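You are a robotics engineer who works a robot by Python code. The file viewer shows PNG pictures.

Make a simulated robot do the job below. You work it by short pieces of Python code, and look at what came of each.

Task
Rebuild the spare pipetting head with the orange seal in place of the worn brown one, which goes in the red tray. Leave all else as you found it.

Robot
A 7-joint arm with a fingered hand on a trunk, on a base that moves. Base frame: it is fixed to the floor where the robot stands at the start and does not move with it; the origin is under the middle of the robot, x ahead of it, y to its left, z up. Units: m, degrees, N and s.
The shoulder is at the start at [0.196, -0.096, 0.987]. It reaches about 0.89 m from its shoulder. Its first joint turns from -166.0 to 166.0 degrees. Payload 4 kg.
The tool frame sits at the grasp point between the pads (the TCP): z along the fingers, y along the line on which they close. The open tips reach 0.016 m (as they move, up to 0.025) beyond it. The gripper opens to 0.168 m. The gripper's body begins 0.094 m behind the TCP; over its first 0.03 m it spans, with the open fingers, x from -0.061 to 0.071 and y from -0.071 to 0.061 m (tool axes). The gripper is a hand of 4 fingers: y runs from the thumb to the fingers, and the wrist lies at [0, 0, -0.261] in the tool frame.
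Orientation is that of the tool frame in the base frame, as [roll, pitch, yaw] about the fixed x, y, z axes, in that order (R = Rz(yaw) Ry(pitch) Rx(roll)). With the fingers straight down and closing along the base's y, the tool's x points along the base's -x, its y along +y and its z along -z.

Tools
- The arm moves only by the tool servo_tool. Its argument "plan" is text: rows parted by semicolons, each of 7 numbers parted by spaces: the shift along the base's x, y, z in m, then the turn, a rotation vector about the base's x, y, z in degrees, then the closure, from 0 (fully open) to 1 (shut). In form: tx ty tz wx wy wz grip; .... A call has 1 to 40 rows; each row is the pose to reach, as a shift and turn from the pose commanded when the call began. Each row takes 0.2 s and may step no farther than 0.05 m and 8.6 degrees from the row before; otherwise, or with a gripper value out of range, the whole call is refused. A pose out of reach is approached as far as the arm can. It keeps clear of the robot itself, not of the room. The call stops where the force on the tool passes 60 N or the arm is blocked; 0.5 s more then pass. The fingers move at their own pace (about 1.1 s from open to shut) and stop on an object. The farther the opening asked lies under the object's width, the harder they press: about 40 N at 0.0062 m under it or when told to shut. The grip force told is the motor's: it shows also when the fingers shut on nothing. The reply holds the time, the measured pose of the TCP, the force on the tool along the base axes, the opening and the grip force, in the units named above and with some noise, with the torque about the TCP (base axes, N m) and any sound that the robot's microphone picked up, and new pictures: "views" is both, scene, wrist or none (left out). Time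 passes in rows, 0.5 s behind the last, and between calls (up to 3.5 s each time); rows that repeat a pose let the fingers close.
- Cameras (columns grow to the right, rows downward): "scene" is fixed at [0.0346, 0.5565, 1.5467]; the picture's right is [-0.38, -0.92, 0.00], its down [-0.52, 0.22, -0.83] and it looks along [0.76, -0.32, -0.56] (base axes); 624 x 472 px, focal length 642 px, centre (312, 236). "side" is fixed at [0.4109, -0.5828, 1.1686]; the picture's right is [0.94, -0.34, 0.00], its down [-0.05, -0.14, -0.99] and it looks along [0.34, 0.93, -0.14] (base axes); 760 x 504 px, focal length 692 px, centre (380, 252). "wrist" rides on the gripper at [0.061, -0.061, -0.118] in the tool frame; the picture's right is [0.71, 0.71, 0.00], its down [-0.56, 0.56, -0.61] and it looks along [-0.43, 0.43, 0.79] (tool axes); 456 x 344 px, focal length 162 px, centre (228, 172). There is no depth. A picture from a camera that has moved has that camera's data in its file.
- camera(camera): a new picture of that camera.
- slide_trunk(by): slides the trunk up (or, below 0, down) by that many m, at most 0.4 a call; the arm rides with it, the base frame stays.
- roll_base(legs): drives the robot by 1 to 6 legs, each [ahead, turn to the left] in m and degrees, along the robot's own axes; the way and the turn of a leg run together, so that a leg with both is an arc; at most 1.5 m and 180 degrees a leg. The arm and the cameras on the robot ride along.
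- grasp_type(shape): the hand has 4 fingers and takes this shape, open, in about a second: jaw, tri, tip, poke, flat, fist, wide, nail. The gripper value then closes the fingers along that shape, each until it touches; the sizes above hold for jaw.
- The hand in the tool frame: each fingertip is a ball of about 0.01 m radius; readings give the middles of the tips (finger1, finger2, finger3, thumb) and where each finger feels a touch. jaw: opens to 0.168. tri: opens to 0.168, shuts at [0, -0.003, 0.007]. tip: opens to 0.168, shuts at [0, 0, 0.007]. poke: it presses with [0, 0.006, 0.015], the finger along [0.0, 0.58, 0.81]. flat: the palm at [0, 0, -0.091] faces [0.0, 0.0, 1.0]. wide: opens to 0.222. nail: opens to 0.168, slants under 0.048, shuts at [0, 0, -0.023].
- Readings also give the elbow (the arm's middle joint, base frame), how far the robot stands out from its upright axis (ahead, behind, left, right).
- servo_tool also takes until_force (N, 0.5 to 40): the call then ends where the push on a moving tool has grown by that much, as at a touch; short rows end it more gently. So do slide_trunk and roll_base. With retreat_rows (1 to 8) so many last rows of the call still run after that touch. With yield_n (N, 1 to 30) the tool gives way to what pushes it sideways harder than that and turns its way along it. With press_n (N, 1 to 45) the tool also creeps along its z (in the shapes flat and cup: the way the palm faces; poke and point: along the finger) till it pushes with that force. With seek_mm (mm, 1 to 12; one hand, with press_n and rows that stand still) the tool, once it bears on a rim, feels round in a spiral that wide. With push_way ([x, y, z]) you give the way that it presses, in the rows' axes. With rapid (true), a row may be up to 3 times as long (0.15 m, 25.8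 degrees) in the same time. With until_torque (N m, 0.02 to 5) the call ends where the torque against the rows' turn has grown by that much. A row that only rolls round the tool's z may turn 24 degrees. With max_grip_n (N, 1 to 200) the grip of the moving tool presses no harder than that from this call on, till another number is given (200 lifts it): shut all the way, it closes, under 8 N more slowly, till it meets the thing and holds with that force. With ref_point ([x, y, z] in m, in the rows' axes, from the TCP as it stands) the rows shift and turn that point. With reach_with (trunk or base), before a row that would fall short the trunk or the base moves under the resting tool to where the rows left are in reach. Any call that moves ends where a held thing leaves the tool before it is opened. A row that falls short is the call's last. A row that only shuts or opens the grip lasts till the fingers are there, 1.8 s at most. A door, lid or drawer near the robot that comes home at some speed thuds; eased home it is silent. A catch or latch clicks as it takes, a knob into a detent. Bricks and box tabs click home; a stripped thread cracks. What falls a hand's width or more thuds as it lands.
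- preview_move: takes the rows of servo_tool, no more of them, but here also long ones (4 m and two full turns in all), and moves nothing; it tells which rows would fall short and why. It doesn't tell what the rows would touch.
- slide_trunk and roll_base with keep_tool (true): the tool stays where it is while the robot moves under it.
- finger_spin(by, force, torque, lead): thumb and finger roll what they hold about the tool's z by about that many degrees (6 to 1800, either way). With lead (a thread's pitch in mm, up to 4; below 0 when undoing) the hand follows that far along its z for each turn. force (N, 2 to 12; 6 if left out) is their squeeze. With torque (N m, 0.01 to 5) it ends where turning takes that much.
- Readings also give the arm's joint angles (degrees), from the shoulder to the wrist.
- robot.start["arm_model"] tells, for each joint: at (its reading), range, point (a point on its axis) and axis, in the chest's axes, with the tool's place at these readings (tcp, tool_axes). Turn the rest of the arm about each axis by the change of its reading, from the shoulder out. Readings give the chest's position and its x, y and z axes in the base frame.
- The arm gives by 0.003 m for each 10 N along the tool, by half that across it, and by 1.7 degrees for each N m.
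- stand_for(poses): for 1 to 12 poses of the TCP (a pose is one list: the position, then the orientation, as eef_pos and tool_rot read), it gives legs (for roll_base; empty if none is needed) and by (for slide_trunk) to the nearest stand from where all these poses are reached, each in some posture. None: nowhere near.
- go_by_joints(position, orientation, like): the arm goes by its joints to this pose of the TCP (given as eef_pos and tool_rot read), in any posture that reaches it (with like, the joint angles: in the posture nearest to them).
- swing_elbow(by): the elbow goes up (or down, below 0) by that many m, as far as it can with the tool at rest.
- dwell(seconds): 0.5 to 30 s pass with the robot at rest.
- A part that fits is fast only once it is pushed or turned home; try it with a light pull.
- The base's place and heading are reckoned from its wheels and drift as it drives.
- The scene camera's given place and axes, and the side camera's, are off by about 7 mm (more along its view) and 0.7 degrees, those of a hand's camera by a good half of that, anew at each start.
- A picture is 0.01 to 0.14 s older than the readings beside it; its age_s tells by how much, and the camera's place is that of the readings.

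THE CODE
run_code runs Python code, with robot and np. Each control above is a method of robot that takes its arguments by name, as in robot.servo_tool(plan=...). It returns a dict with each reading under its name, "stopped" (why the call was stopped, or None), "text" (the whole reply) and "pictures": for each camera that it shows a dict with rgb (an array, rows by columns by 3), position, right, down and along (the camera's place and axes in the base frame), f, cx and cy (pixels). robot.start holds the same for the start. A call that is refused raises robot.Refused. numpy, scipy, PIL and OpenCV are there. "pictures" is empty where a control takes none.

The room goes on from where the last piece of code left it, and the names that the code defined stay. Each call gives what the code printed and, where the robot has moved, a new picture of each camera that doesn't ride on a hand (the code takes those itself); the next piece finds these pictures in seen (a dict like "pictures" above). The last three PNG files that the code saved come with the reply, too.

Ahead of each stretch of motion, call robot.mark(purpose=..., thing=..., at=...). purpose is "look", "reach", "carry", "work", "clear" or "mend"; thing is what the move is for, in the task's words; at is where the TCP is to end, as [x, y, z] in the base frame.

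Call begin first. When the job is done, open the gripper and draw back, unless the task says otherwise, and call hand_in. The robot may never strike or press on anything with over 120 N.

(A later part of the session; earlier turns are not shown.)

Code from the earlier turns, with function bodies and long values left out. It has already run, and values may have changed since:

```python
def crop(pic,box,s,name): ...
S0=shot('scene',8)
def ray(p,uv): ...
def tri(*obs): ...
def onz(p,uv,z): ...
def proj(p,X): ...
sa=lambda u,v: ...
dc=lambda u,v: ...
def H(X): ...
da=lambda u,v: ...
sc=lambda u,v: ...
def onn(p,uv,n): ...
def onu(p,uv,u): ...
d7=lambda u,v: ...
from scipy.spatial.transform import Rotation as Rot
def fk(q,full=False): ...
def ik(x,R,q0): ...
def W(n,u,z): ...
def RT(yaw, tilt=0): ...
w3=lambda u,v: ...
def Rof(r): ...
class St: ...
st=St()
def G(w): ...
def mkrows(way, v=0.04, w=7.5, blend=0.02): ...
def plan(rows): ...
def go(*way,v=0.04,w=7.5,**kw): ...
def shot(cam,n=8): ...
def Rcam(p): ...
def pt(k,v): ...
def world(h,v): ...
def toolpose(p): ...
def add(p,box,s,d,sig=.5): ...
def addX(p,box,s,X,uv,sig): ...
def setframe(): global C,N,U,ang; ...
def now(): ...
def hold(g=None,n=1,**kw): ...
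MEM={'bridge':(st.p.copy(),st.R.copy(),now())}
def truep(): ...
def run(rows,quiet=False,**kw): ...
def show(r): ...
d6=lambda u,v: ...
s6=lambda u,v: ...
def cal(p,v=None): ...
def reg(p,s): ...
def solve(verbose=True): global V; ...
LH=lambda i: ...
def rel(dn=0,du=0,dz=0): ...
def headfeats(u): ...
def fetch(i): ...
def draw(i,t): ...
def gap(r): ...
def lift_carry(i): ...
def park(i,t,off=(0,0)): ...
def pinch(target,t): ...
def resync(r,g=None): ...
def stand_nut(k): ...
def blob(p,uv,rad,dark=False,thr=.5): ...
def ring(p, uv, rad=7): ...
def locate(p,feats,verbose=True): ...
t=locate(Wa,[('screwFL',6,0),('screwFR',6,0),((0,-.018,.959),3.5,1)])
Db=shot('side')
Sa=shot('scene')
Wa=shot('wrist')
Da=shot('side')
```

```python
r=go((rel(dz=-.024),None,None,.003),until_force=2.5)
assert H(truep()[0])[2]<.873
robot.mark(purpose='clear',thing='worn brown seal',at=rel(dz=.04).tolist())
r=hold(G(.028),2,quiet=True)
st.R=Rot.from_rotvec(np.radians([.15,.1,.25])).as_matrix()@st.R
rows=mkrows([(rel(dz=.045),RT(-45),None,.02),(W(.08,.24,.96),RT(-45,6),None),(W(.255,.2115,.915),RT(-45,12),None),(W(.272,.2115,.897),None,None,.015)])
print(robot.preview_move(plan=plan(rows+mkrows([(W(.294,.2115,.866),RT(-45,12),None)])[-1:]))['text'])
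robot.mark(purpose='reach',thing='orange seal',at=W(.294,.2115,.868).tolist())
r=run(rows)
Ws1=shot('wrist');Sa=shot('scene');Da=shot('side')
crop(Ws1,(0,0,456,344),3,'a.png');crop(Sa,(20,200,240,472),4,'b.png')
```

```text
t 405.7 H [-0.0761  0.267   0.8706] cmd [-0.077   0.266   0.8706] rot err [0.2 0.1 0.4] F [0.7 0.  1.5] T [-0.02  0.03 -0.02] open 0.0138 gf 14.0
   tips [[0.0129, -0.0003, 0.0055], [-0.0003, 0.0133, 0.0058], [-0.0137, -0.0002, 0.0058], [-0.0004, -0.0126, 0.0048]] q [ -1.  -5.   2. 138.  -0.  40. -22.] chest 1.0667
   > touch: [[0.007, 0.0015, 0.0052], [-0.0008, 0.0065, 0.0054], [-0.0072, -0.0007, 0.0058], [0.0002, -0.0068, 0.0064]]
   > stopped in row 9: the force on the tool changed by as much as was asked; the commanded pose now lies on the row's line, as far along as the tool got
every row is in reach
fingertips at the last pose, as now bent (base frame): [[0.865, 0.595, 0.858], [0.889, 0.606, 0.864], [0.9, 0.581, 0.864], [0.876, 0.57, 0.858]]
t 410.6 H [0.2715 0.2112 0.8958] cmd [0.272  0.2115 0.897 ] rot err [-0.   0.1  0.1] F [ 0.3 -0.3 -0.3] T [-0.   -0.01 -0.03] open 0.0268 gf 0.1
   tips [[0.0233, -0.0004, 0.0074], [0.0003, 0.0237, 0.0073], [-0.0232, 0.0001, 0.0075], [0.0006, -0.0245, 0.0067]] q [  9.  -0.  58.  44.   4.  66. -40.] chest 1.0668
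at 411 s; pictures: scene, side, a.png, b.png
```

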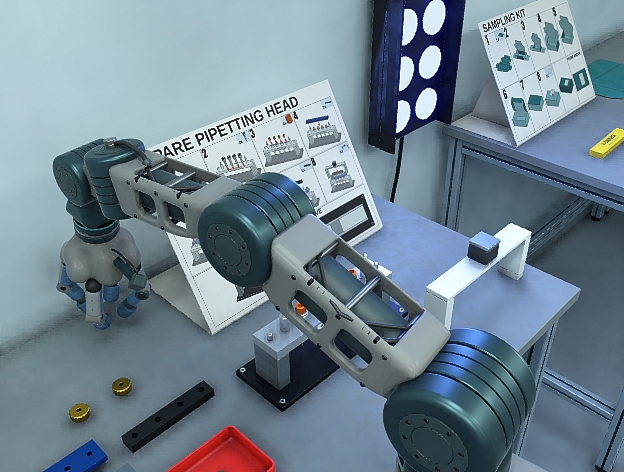

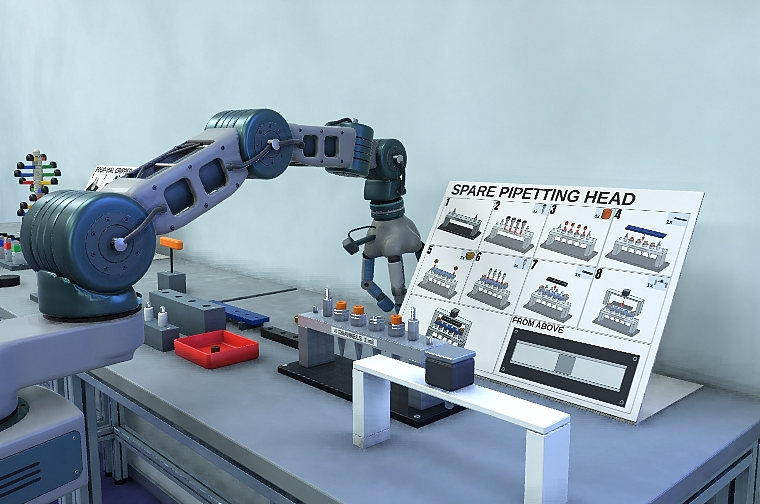

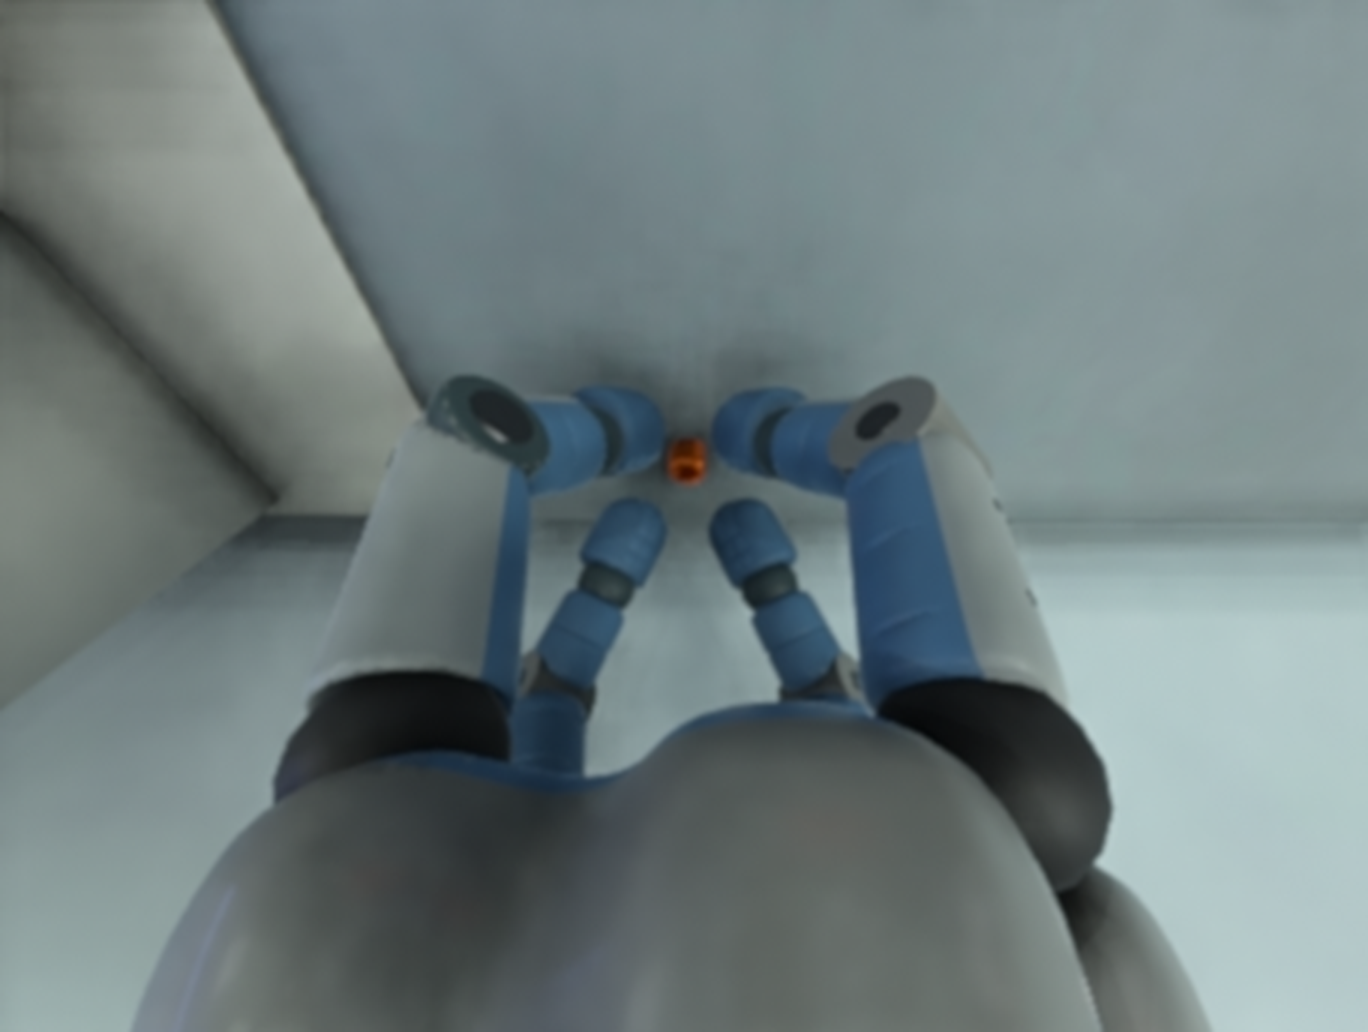

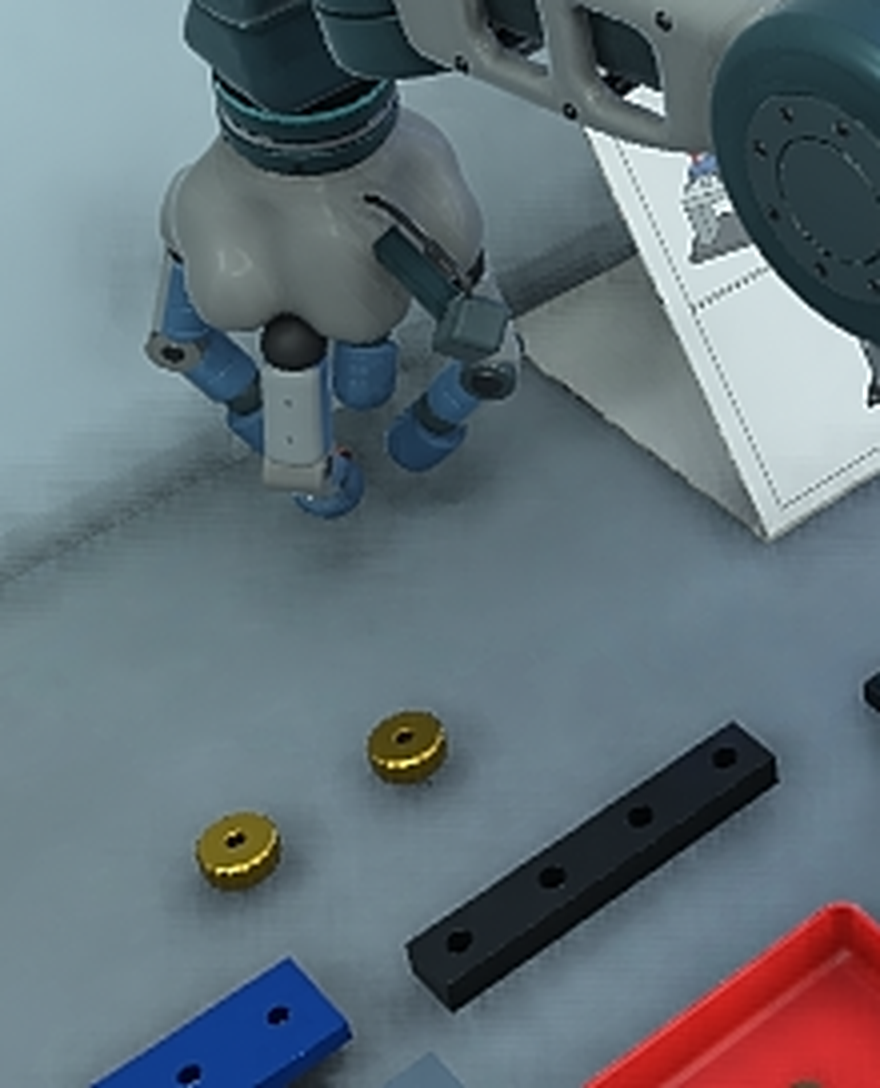

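```python
def orange(p,uv,rad=14):
    a=p['rgb'].astype(float);w=np.clip((a[...,0]-a[...,2])/(a.sum(2)+30)-.08,0,.25);yy,xx=np.mgrid[:w.shape[0],:w.shape[1]]+.5
    w=w*(np.hypot(xx-uv[0],yy-uv[1])<rad);return np.array([(w*xx).sum(),(w*yy).sum()])/w.sum()
c=cal(Ws1);o=orange(Ws1,(229,154));print(o,H(onz(c,o,.856)))
print('with scene',H(tri((c,o),(cal(S0),orange(S0,(104,318))))[0]))
for uv in[(560,519),(1200,523),(1350,523)]: print('wall',H(onz(c,np.array(uv)/3,.8495)))
print('foot',H(onz(c,(300/3,516/3),.851)))
g=Ws1['rgb'].astype(float).mean(2)[160:190,380:440].mean(1);print(np.arange(160,190)[np.argmin(g)]+.5,g.round(0))
crop(Ws1,(205,130,255,180),18,'a.png')
for z in(.8495,.8625): print((proj(c,W(.2952,.2115,z))-[205,130])*18)
```

```text
[229.1697 153.7744] [0.293  0.2113 0.856 ]
with scene [0.2951 0.2115 0.8544]
wall [0.3363 0.1518 0.8495]
wall [0.3378 0.4504 0.8495]
wall [0.3375 0.5194 0.8495]
foot [0.3329 0.0325 0.851 ]
173.5 [145. 144. 143. 142. 141. 140. 138. 136. 134. 132. 131. 131. 128. 126.
 131. 135. 134. 134. 137. 140. 144. 150. 155. 159. 163. 165. 166. 166.
 167. 168.]
[437.6541 384.8966]
[437.4513 523.3512]
at 411 s; pictures: a.png
```

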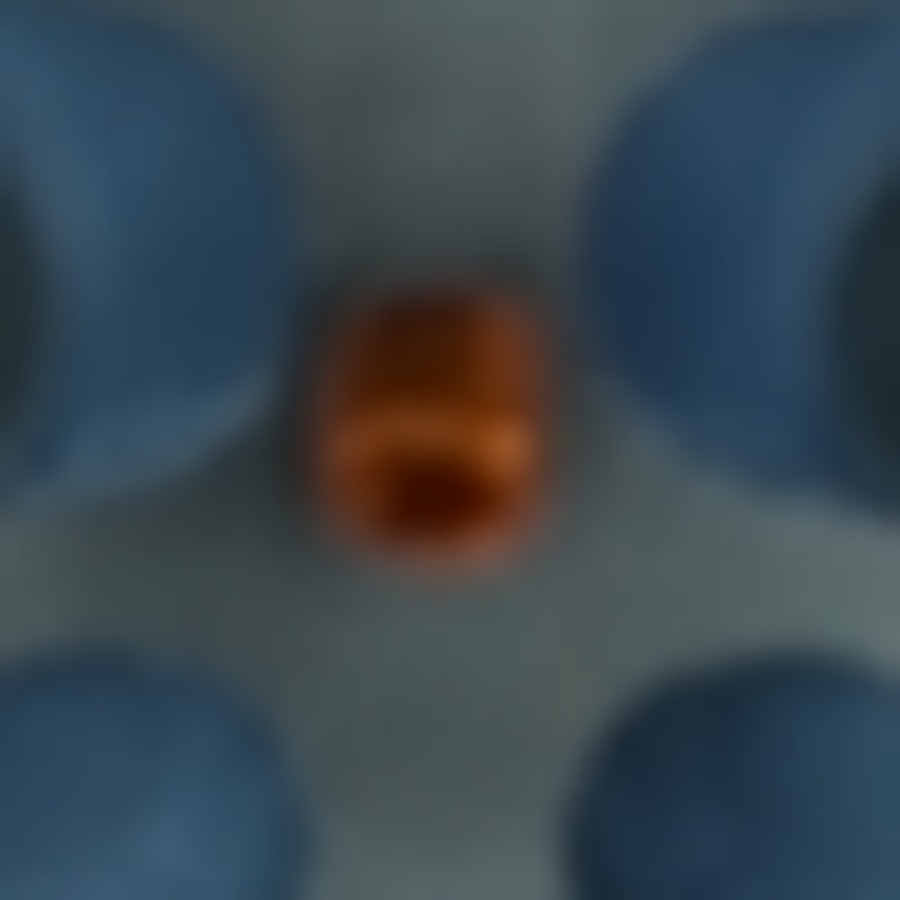

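```python
r=go((W(.293,.2116,.884),None,None,.005),(W(.293,.2116,.864),None,None,.003),until_force=2.5)
Ws2=shot('wrist');Sa=shot('scene')
c=cal(Ws2);o=orange(Ws2,(229,160));print(o,H(onz(c,o,.856)))
crop(Ws2,(185,115,275,205),11,'a.png');crop(Sa,(50,260,160,350),9,'b.png')
```

```text
t 413.5 H [0.2925 0.2117 0.8716] cmd [0.293  0.2116 0.8716] rot err [0.  0.1 0.2] F [1.1 0.3 0.7] T [-0.    0.02  0.02] open 0.0283 gf 0.1
   tips [[0.0242, -0.0002, 0.0074], [0.0003, 0.0237, 0.0073], [-0.0232, 0.0001, 0.0075], [0.0002, -0.0232, 0.0059]] q [  8.   0.  74.  19.   7.  76. -43.] chest 1.064
   > touch: [[0.0241, -0.006, 0.0176], -, -, -]
   > stopped in row 12: the force on the tool changed by as much as was asked; the commanded pose now lies on the row's line, as far along as the tool got
[229.1594 156.67  ] [0.2949 0.2119 0.856 ]
at 413 s; pictures: scene, side, a.png, b.png
```

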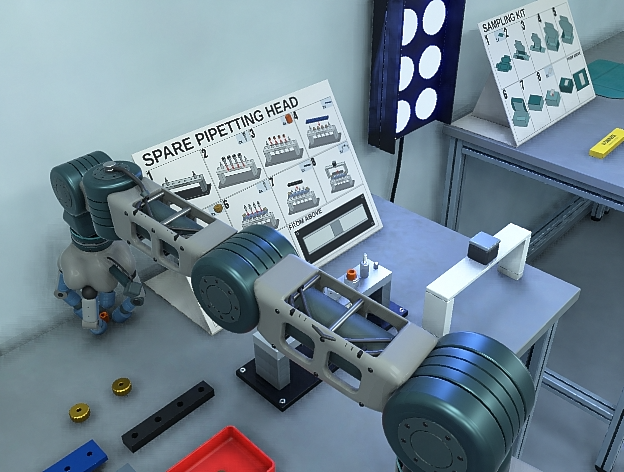

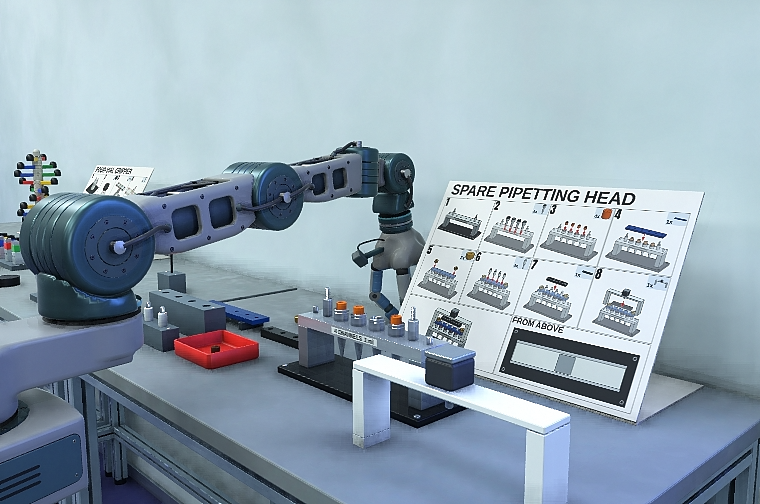

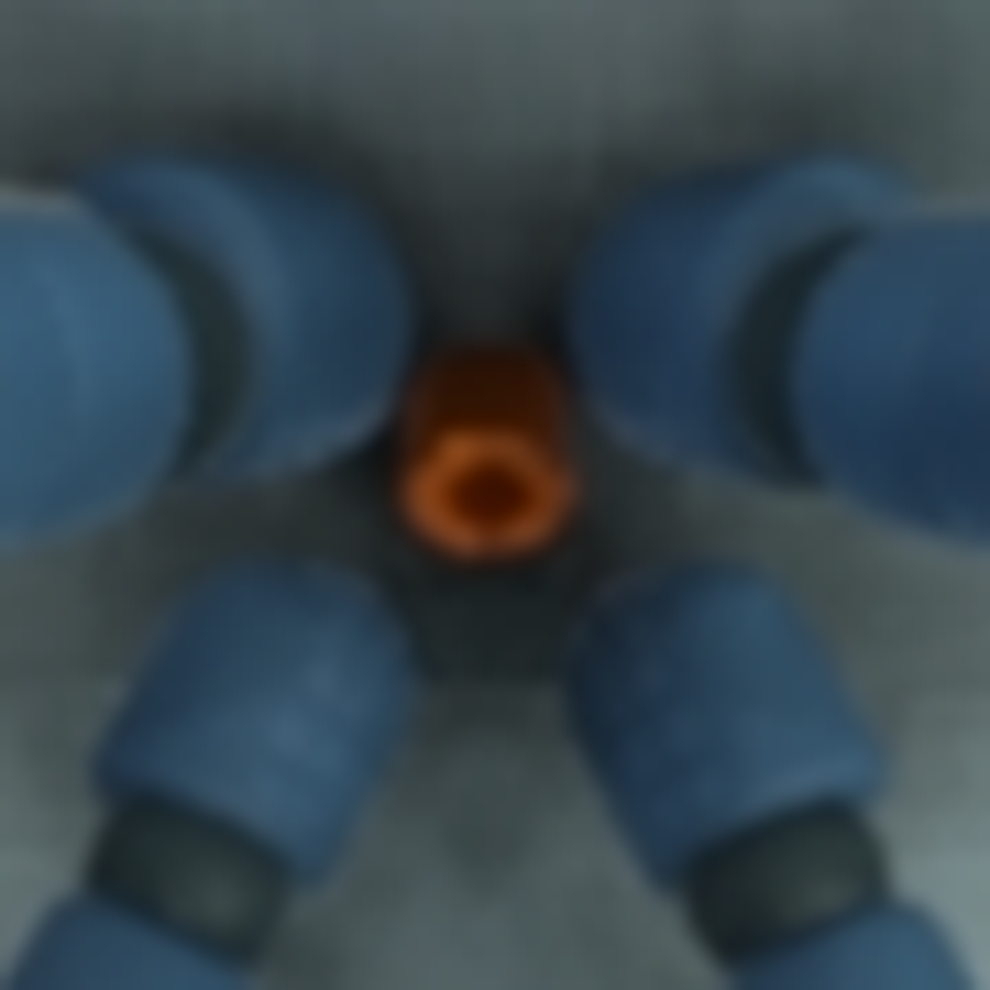

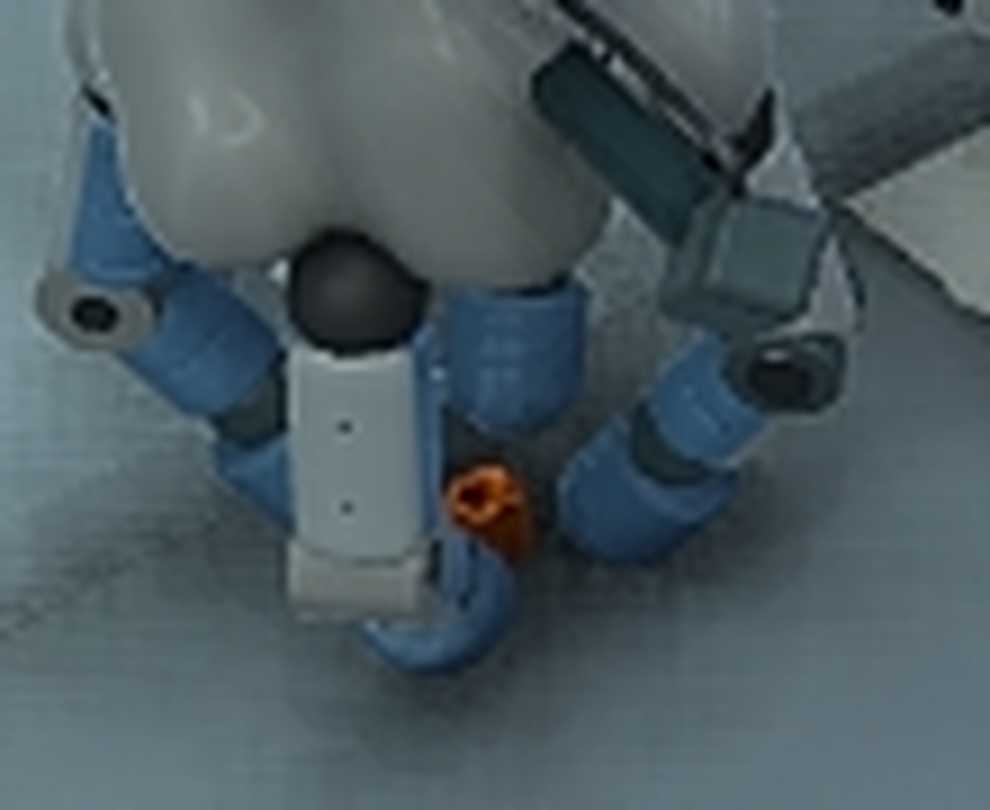

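```python
robot.mark(purpose='work',thing='orange seal',at=W(.258,.2116,.8706).tolist())
p=rel(0,0,.0003)
r=run([(p,st.R,G(.018)),(p,st.R,G(.018)),(rel(0,0,-.001),st.R,G(.018))],max_grip_n=5)
Ws3=shot('wrist')
r=go((rel(-.012,0,0),None,None,.002),until_force=6)
Ws4=shot('wrist');Sa=shot('scene')
crop(Ws3,(185,115,275,205),8,'c.png');crop(Ws4,(185,115,275,205),8,'a.png');crop(Sa,(50,260,160,350),9,'b.png')
```

```text
t 414.4 H [0.2928 0.2118 0.8716] cmd [0.293  0.2116 0.8706] rot err [0.1 0.1 0.2] F [0.9 0.3 0.1] T [-0.01 -0.03  0.01] open 0.0162 gf 0.0
   tips [[0.0175, 0.0004, 0.007], [0.0005, 0.0183, 0.0064], [-0.0177, 0.0005, 0.0067], [-0.0005, -0.0183, 0.0068]] q [  8.   0.  74.  19.   7.  76. -43.] chest 1.064
t 416.2 H [0.2806 0.2125 0.8725] cmd [0.281  0.2116 0.8706] rot err [0.1 0.  0.2] F [-0.3 -0.6  0.6] T [-0.    0.02  0.01] open 0.0169 gf 0.0
   tips [[0.0175, 0.0004, 0.007], [0.0005, 0.0183, 0.0064], [-0.0177, 0.0005, 0.0067], [0.0003, -0.0191, 0.0072]] q [  9.  -1.  63.  39.   4.  66. -40.] chest 1.0635
at 416 s; pictures: scene, side, c.png, a.png, b.png
```

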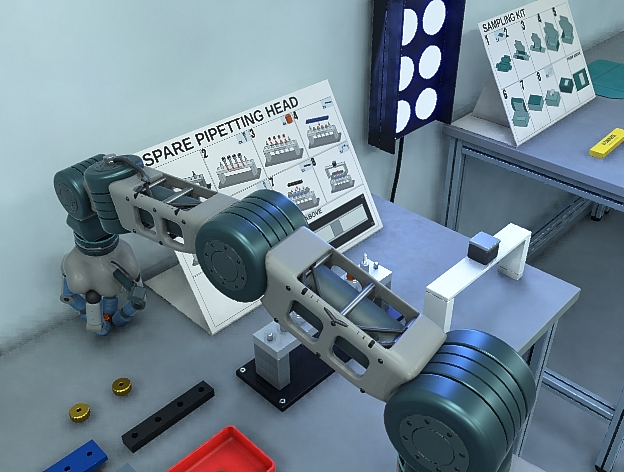

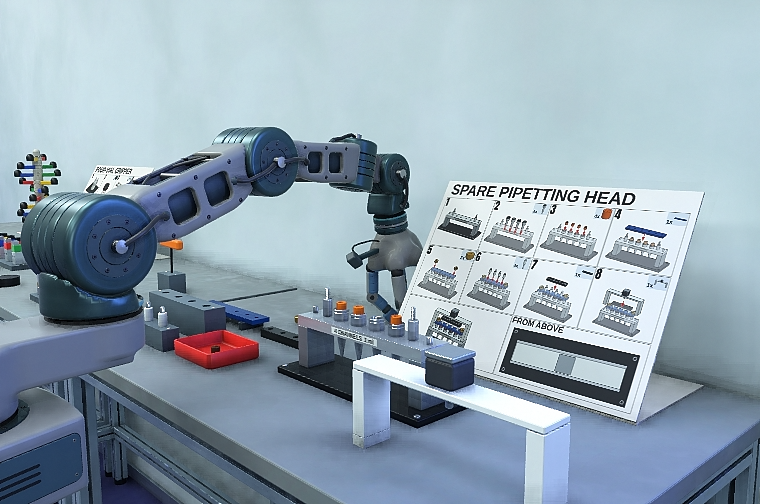

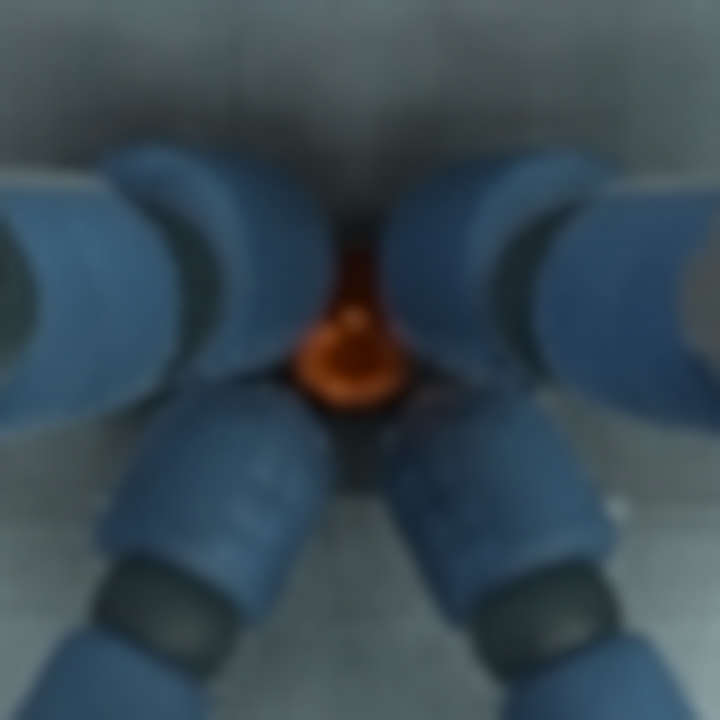

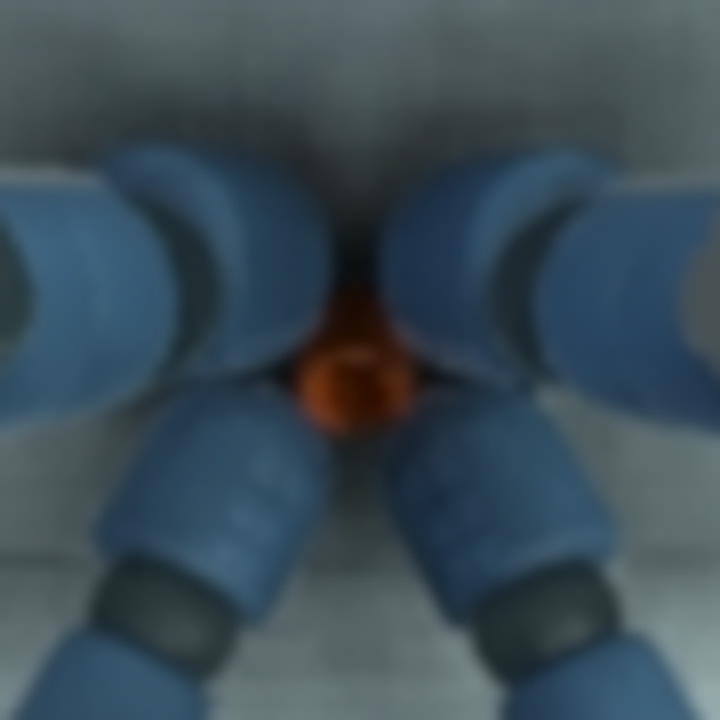

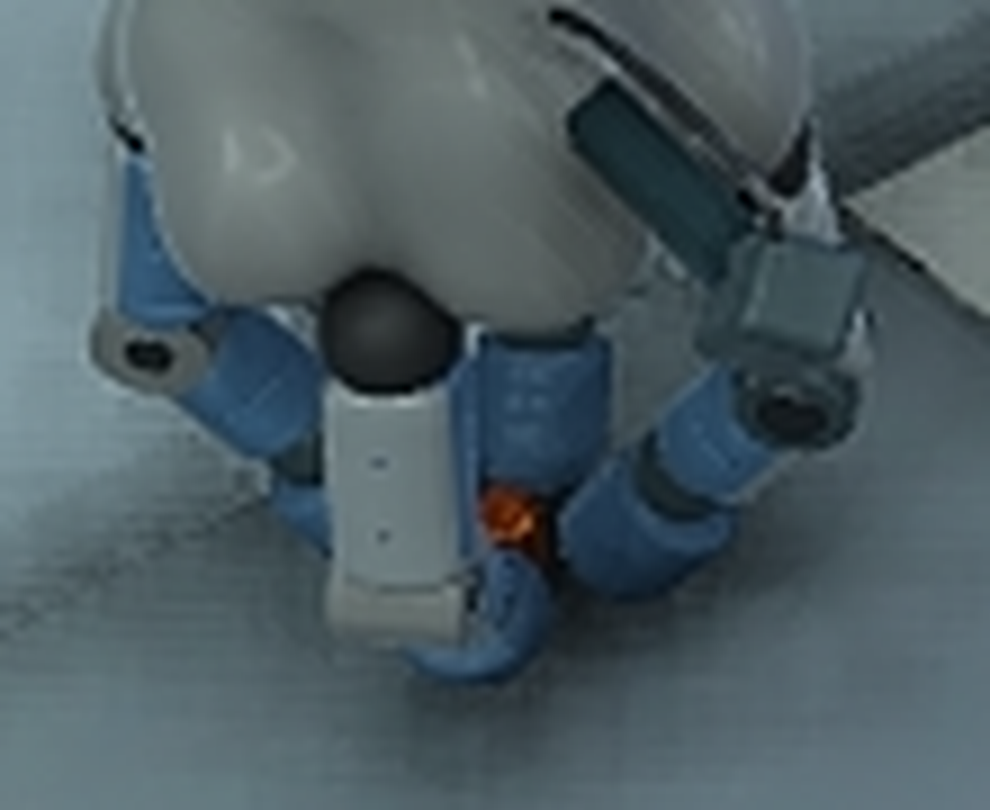

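```python
r=go((rel(-.021,0,0),None,None,.003),until_force=6)
Ws5=shot('wrist')
c=cal(Ws5);o=orange(Ws5,(229,160));s_=H(onz(c,o,.859));print(o,s_)
assert not r['stopped'] and abs(s_[0]-.266)<.004
robot.mark(purpose='reach',thing='orange seal',at=W(.266,.2116,.868).tolist())
p=rel(.003,0,.0015)
r=run([(rel(.001,0,.001),st.R,G(.03))]+mkrows([(W(.2655,.2116,.8725),RT(-45,0),G(.03))],w=3.5)[1:])
Ws6=shot('wrist');Sa=shot('scene')
c=cal(Ws6);o=orange(Ws6,(229,160));print(o,H(onz(c,o,.856)))
crop(Ws5,(185,115,275,205),8,'c.png');crop(Ws6,(185,115,275,205),11,'a.png');crop(Sa,(50,260,160,350),9,'b.png')
```

```text
t 418.3 H [0.2601 0.2126 0.8715] cmd [0.26   0.2116 0.8706] rot err [ 0.1 -0.   0.2] F [-0.4 -0.1  0.7] T [-0.03  0.01 -0.02] open 0.0169 gf 0.0
   tips [[0.0175, 0.0004, 0.007], [0.0005, 0.0183, 0.0064], [-0.0177, 0.0005, 0.0067], [0.0003, -0.0177, 0.0065]] q [ 10.  -2.  54.  55.   3.  59. -39.] chest 1.0635
   > touch: [-, -, -, [0.0063, -0.0187, 0.0184]]
[229.3189 161.3886] [0.266  0.2129 0.859 ]
t 419.6 H [0.2632 0.2128 0.8715] cmd [0.2655 0.2116 0.8725] rot err [ 2.3 -4.8  0.3] F [-0.1 -0.2  0.5] T [ 0.   -0.02  0.01] open 0.028 gf 0.1
   tips [[0.0245, -0.001, 0.0068], [-0.0008, 0.0232, 0.0071], [-0.0238, 0.0004, 0.0074], [-0.0001, -0.0247, 0.0071]] q [  9.  -1.  76.  14.   7.  85. -44.] chest 1.064
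   > out of reach, approached as far as the arm can: row 4 (row 4: the arm can't take that pose from this posture; short by 0.003 m and 4.0 degrees)
[229.3714 159.9383] [0.2677 0.2132 0.856 ]
at 420 s; pictures: scene, side, c.png, a.png, b.png
```

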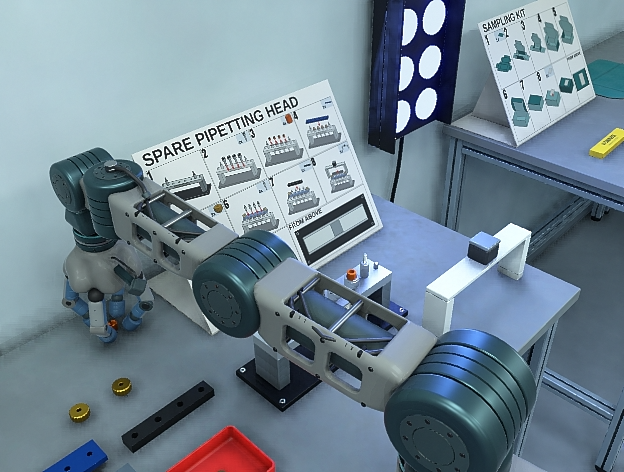

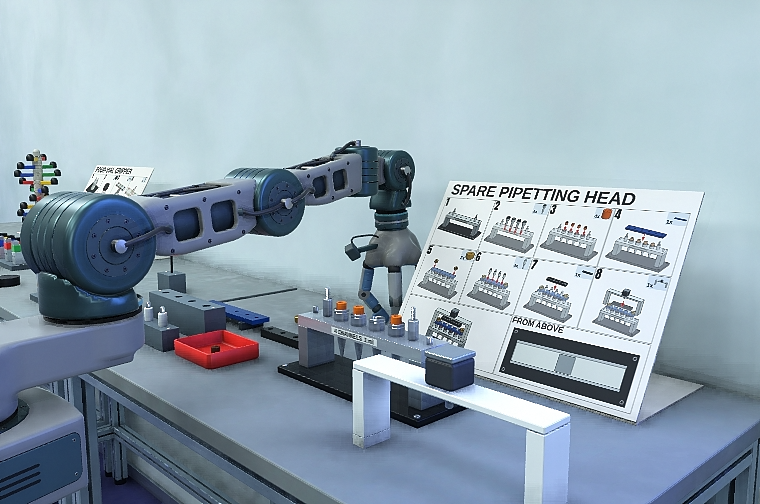

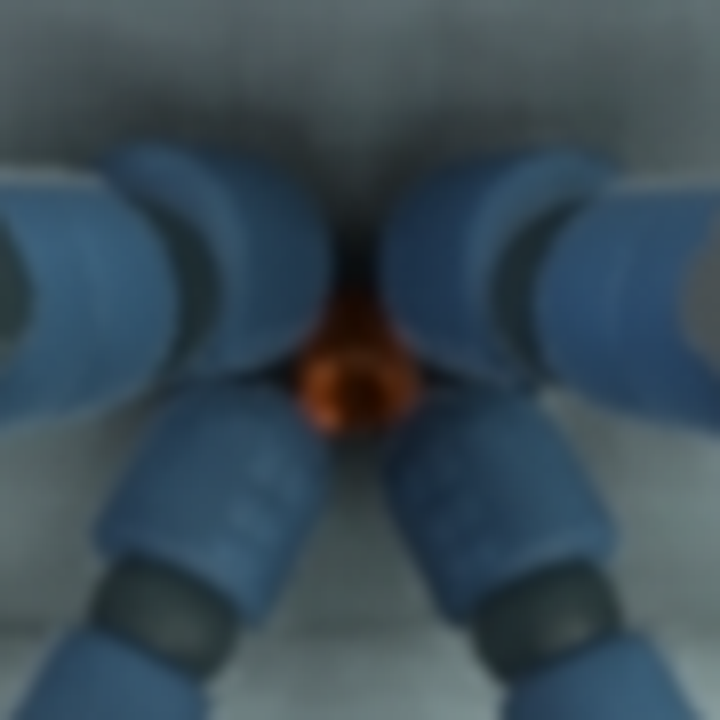

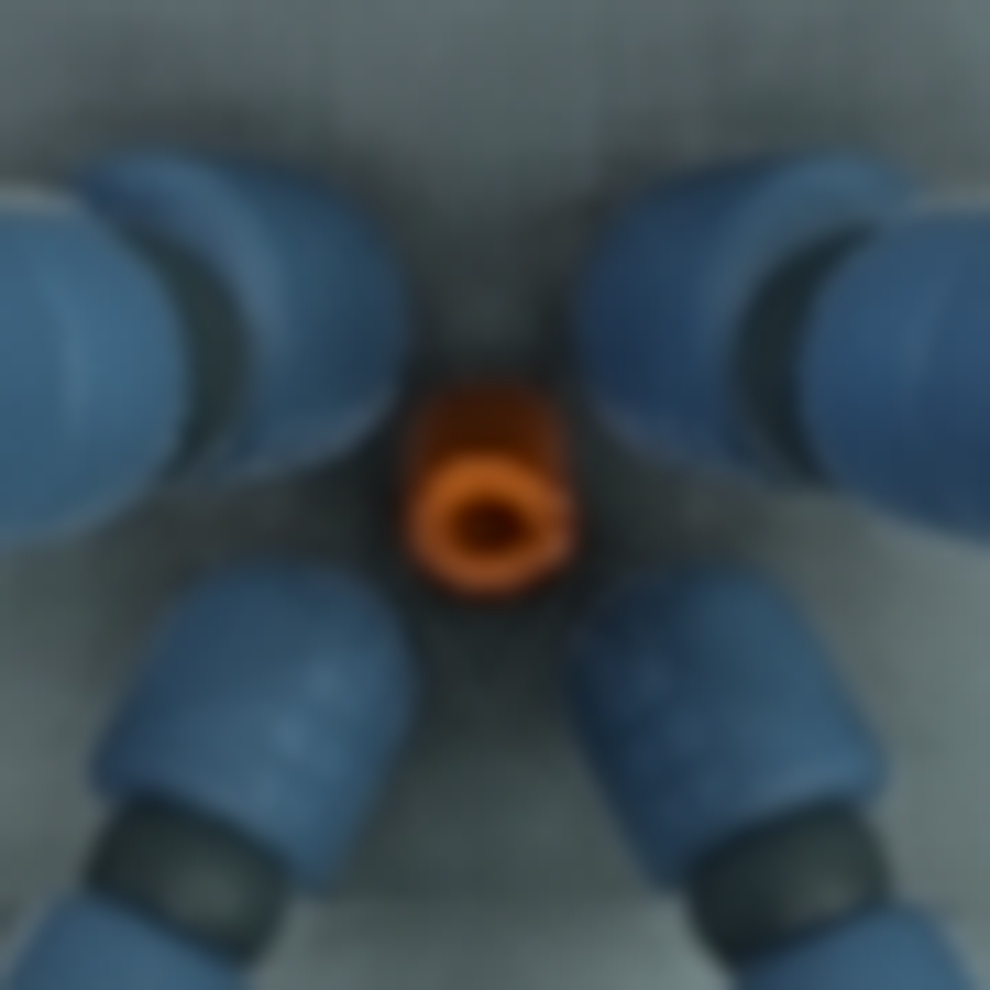

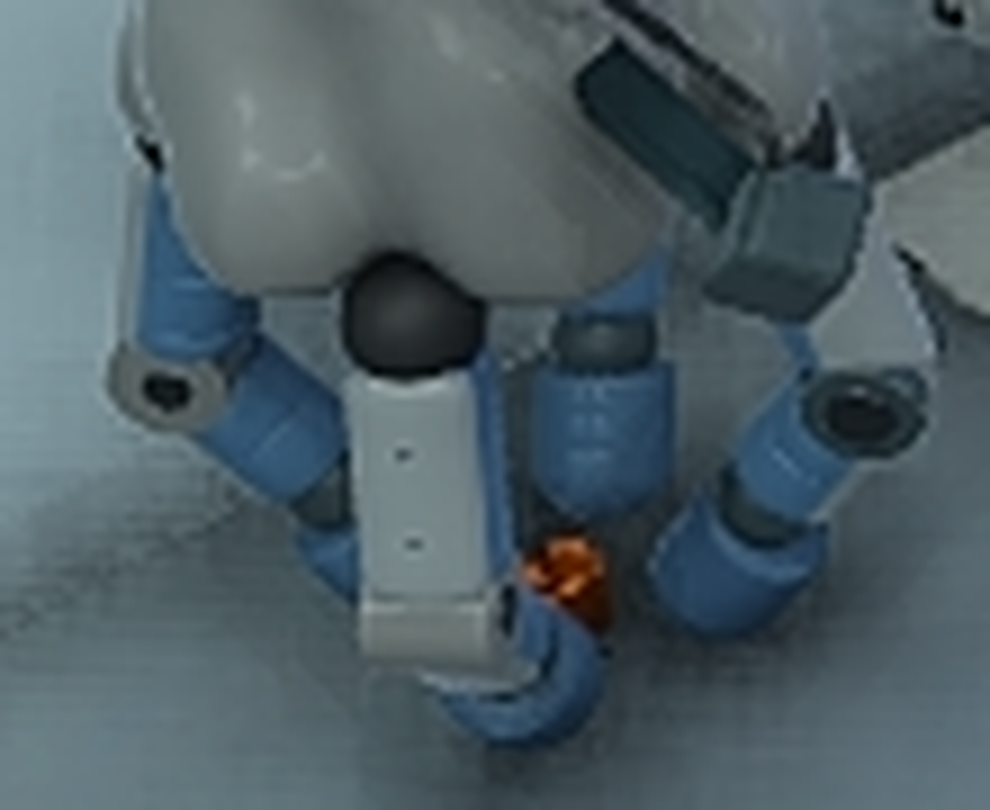

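```python
import re
def cmdpose():
    tx=robot.preview_move(plan='0 0 0 0 0 0 %.4f'%st.g)['text'];print(tx)
    return np.array(eval(tx[tx.index('[['):tx.index(']]')+2]))
T_=cmdpose();print([H(x) for x in T_])
x,R=truep();print([H(x+R@np.array(t)) for t in r['fingertips']])
print([H(st.p+st.R@np.array(t)) for t in r['fingertips']])
```

```text
every row is in reach
fingertips at the last pose, as now bent (base frame): [[0.831, 0.584, 0.864], [0.862, 0.598, 0.867], [0.875, 0.567, 0.867], [0.844, 0.553, 0.864]]
[array([0.2453, 0.2283, 0.864 ]), array([0.2793, 0.2288, 0.867 ]), array([0.2788, 0.1951, 0.867 ]), array([0.2448, 0.1947, 0.864 ])]
[array([0.2458, 0.2293, 0.8631]), array([0.2806, 0.2287, 0.8661]), array([0.281 , 0.1963, 0.8657]), array([0.2466, 0.1952, 0.8628])]
[array([0.2475, 0.2282, 0.8657]), array([0.2825, 0.2274, 0.8654]), array([0.2826, 0.1951, 0.8651]), array([0.2481, 0.1941, 0.8654])]
at 420 s; pictures: scene, side
```

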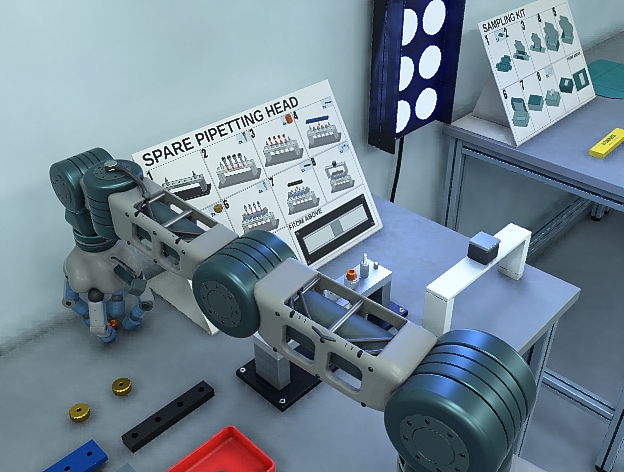

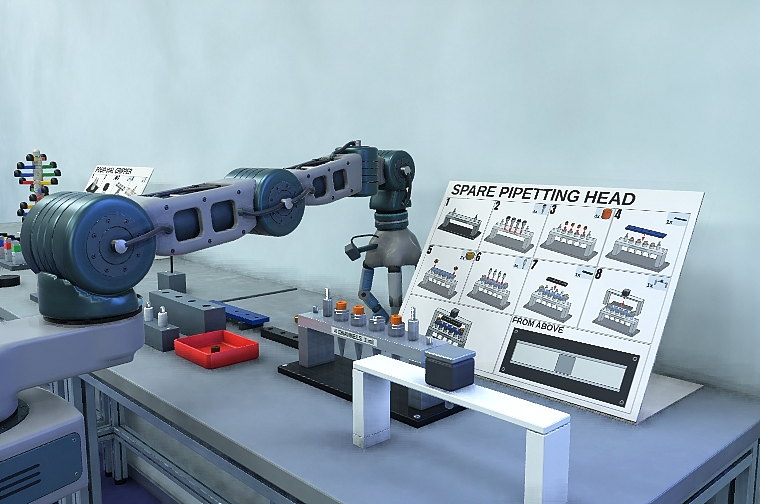

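```python
def sync_p():
    tx=robot.preview_move(plan='0 0 0 0 0 0 %.4f'%st.g)['text']
    T_=np.array(eval(tx[tx.index('[['):tx.index(']]')+2]))
    st.p=T_.mean(0)-st.R@np.mean(st.last['fingertips'],0);return H(st.p)
st.R=Rot.from_rotvec(np.radians([-.05,-.05,-.2])).as_matrix()@Rot.from_matrix([truep()[1],Rof(r)]).mean().as_matrix()
print(sync_p())
rows=[(W(.2635,.2118,.8708),st.R,G(.019)),(W(.2635,.2118,.8704),st.R,G(.019))]
p0,R0_,g0=st.p,st.R,st.g;st.p,st.R,st.g=rows[-1]
rows+=mkrows([(W(.221,.2118,.8692),RT(-45,0),G(.019))],v=.004);st.p,st.R,st.g=p0,R0_,g0
print(robot.preview_move(plan=plan(rows+[(W(.228,.2118,.868),RT(-45),G(.019))]))['text'])
robot.mark(purpose='work',thing='orange seal',at=W(.221,.2118,.8692).tolist())
r=run(rows,until_force=6)
Ws7=shot('wrist');Sa=shot('scene')
c=cal(Ws7);o=orange(Ws7,(229,160));print(o,H(onz(c,o,.859)))
crop(Ws7,(185,115,275,205),11,'a.png');crop(Sa,(70,280,180,370),9,'b.png')
```

```text
[0.2618 0.2121 0.8726]
every row is in reach
fingertips at the last pose, as now bent (base frame): [[0.799, 0.57, 0.861], [0.83, 0.584, 0.861], [0.844, 0.553, 0.861], [0.813, 0.539, 0.861]]
t 423.0 H [0.2213 0.214  0.8699] cmd [0.221  0.2118 0.8692] rot err [0.1 0.1 0.3] F [-0.8  1.6  1.8] T [ 0.06 -0.01  0.02] open 0.0191 gf 0.1
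   tips [[0.0179, 0.0005, 0.0074], [0.0004, 0.0192, 0.0066], [-0.0216, -0.0003, 0.0073], [0.0005, -0.0193, 0.0067]] q [  7.   2.  60.  44.  -0.  76. -38.] chest 1.0651
   > touch: [-, [-0.0034, 0.0156, 0.0107], -, -]
[230.8337 165.1427] [0.2271 0.2158 0.859 ]
at 423 s; pictures: scene, side, a.png, b.png
```

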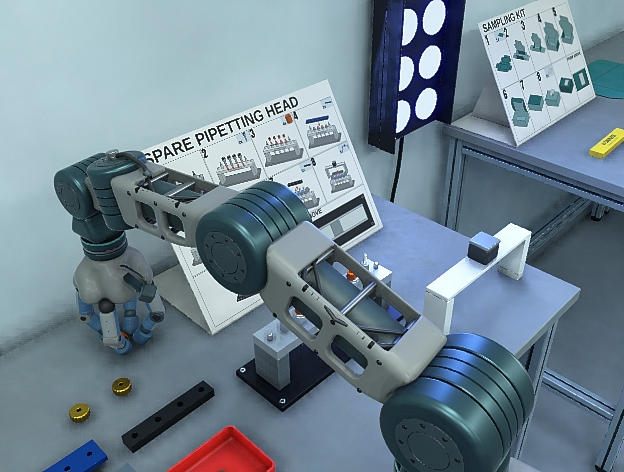

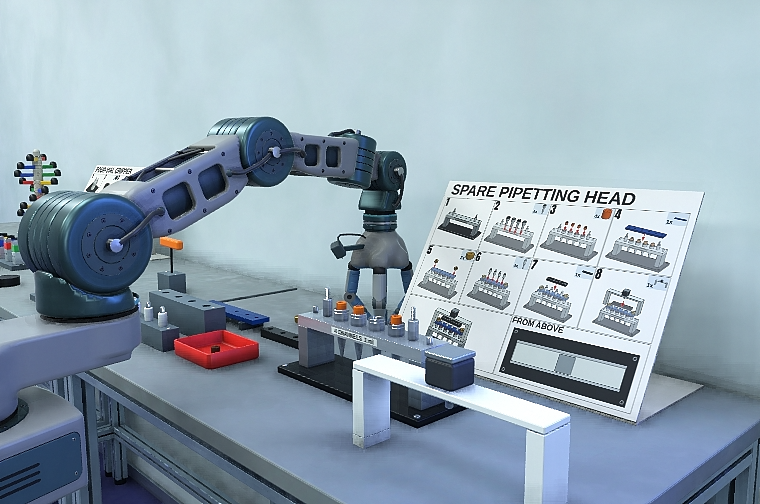

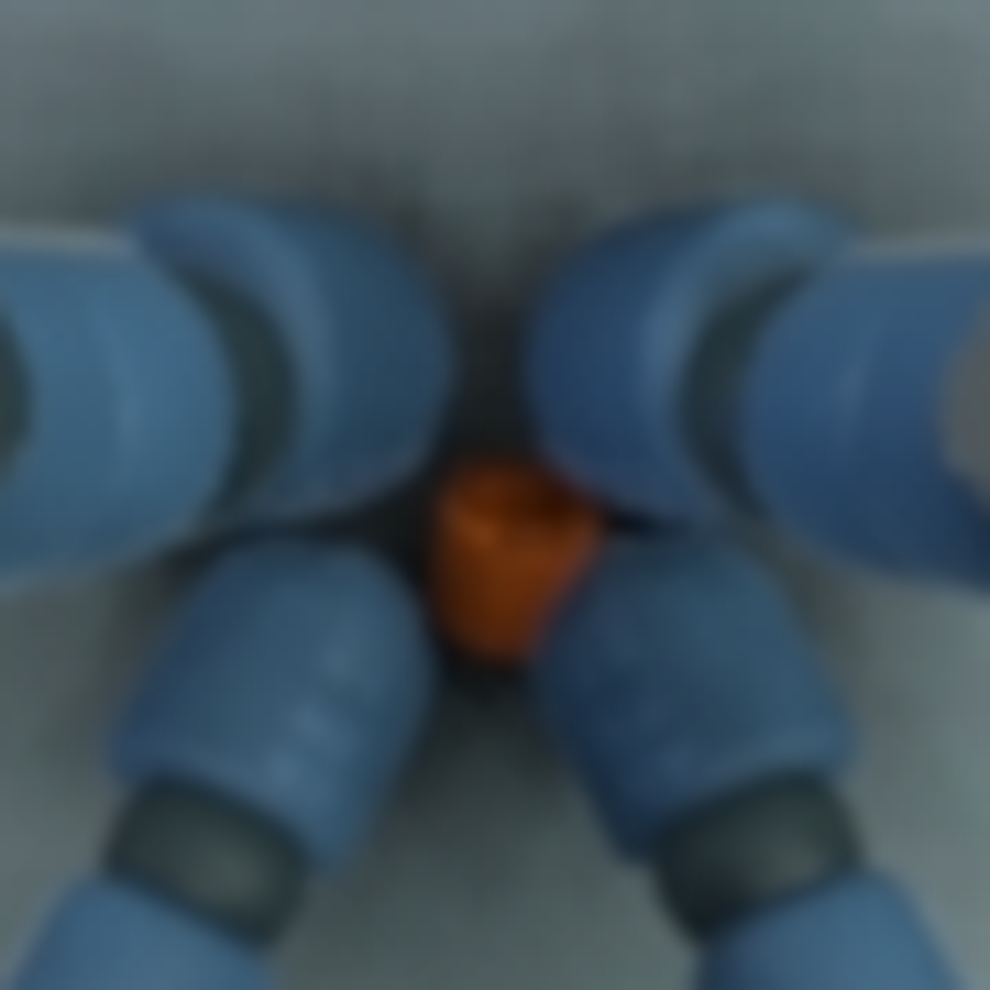

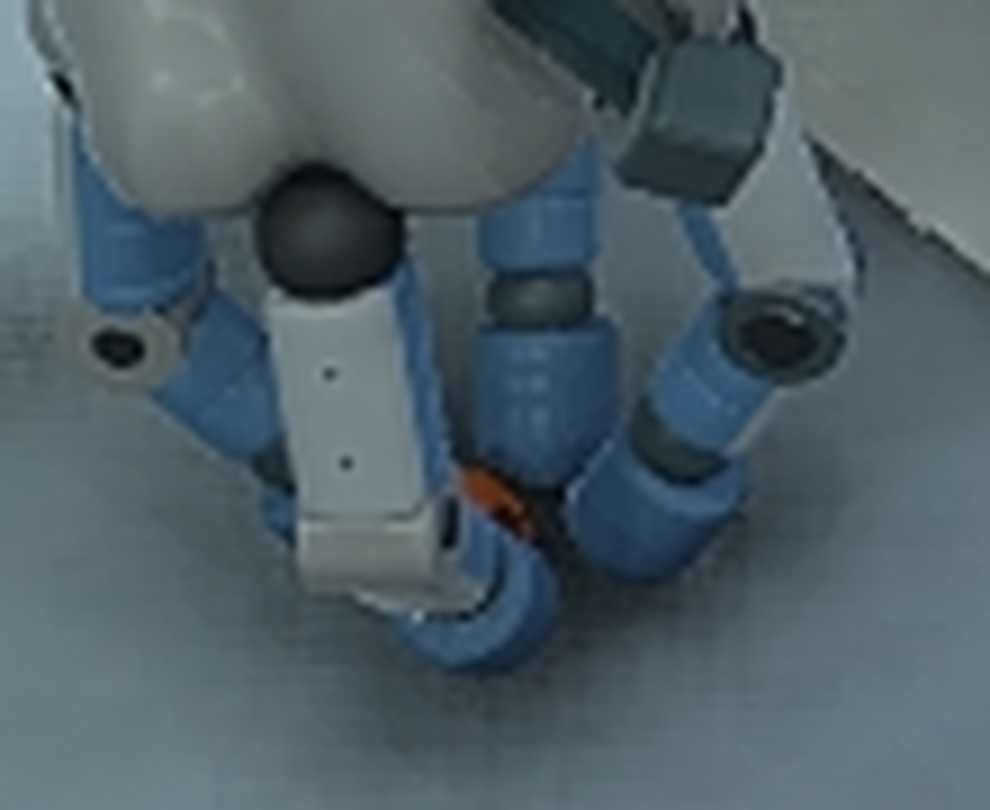

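```python
robot.mark(purpose='mend',thing='orange seal',at=W(.226,.2125,.874).tolist())
r=run([(rel(.0015,0,.001),st.R,G(.027)),(rel(.004,.0007,.003),st.R,G(.036)),(rel(.005,.0007,.005),st.R,G(.036))])
Ws8=shot('wrist',16);Sa=shot('scene',16)
c=cal(Ws8);o=orange(Ws8,(229,160));print(o,H(onz(c,o,.8568)))
crop(Ws8,(200,125,260,185),16,'a.png');crop(Sa,(95,305,155,365),16,'b.png')
```

```text
t 424.2 H [0.2274 0.2131 0.874 ] cmd [0.226  0.2125 0.8742] rot err [-0.  -0.1  0.1] F [-1.2  0.5 -0.4] T [ 0.01  0.05 -0.02] open 0.0365 gf 0.0
   tips [[0.0272, -0.0004, 0.0071], [0.0006, 0.0286, 0.0068], [-0.0277, -0.0007, 0.0061], [-0.0008, -0.0283, 0.0066]] q [  7.   2.  62.  39.   0.  79. -38.] chest 1.0651
[230.1099 160.276 ] [0.2318 0.2142 0.8568]
at 424 s; pictures: scene, side, a.png, b.png
```

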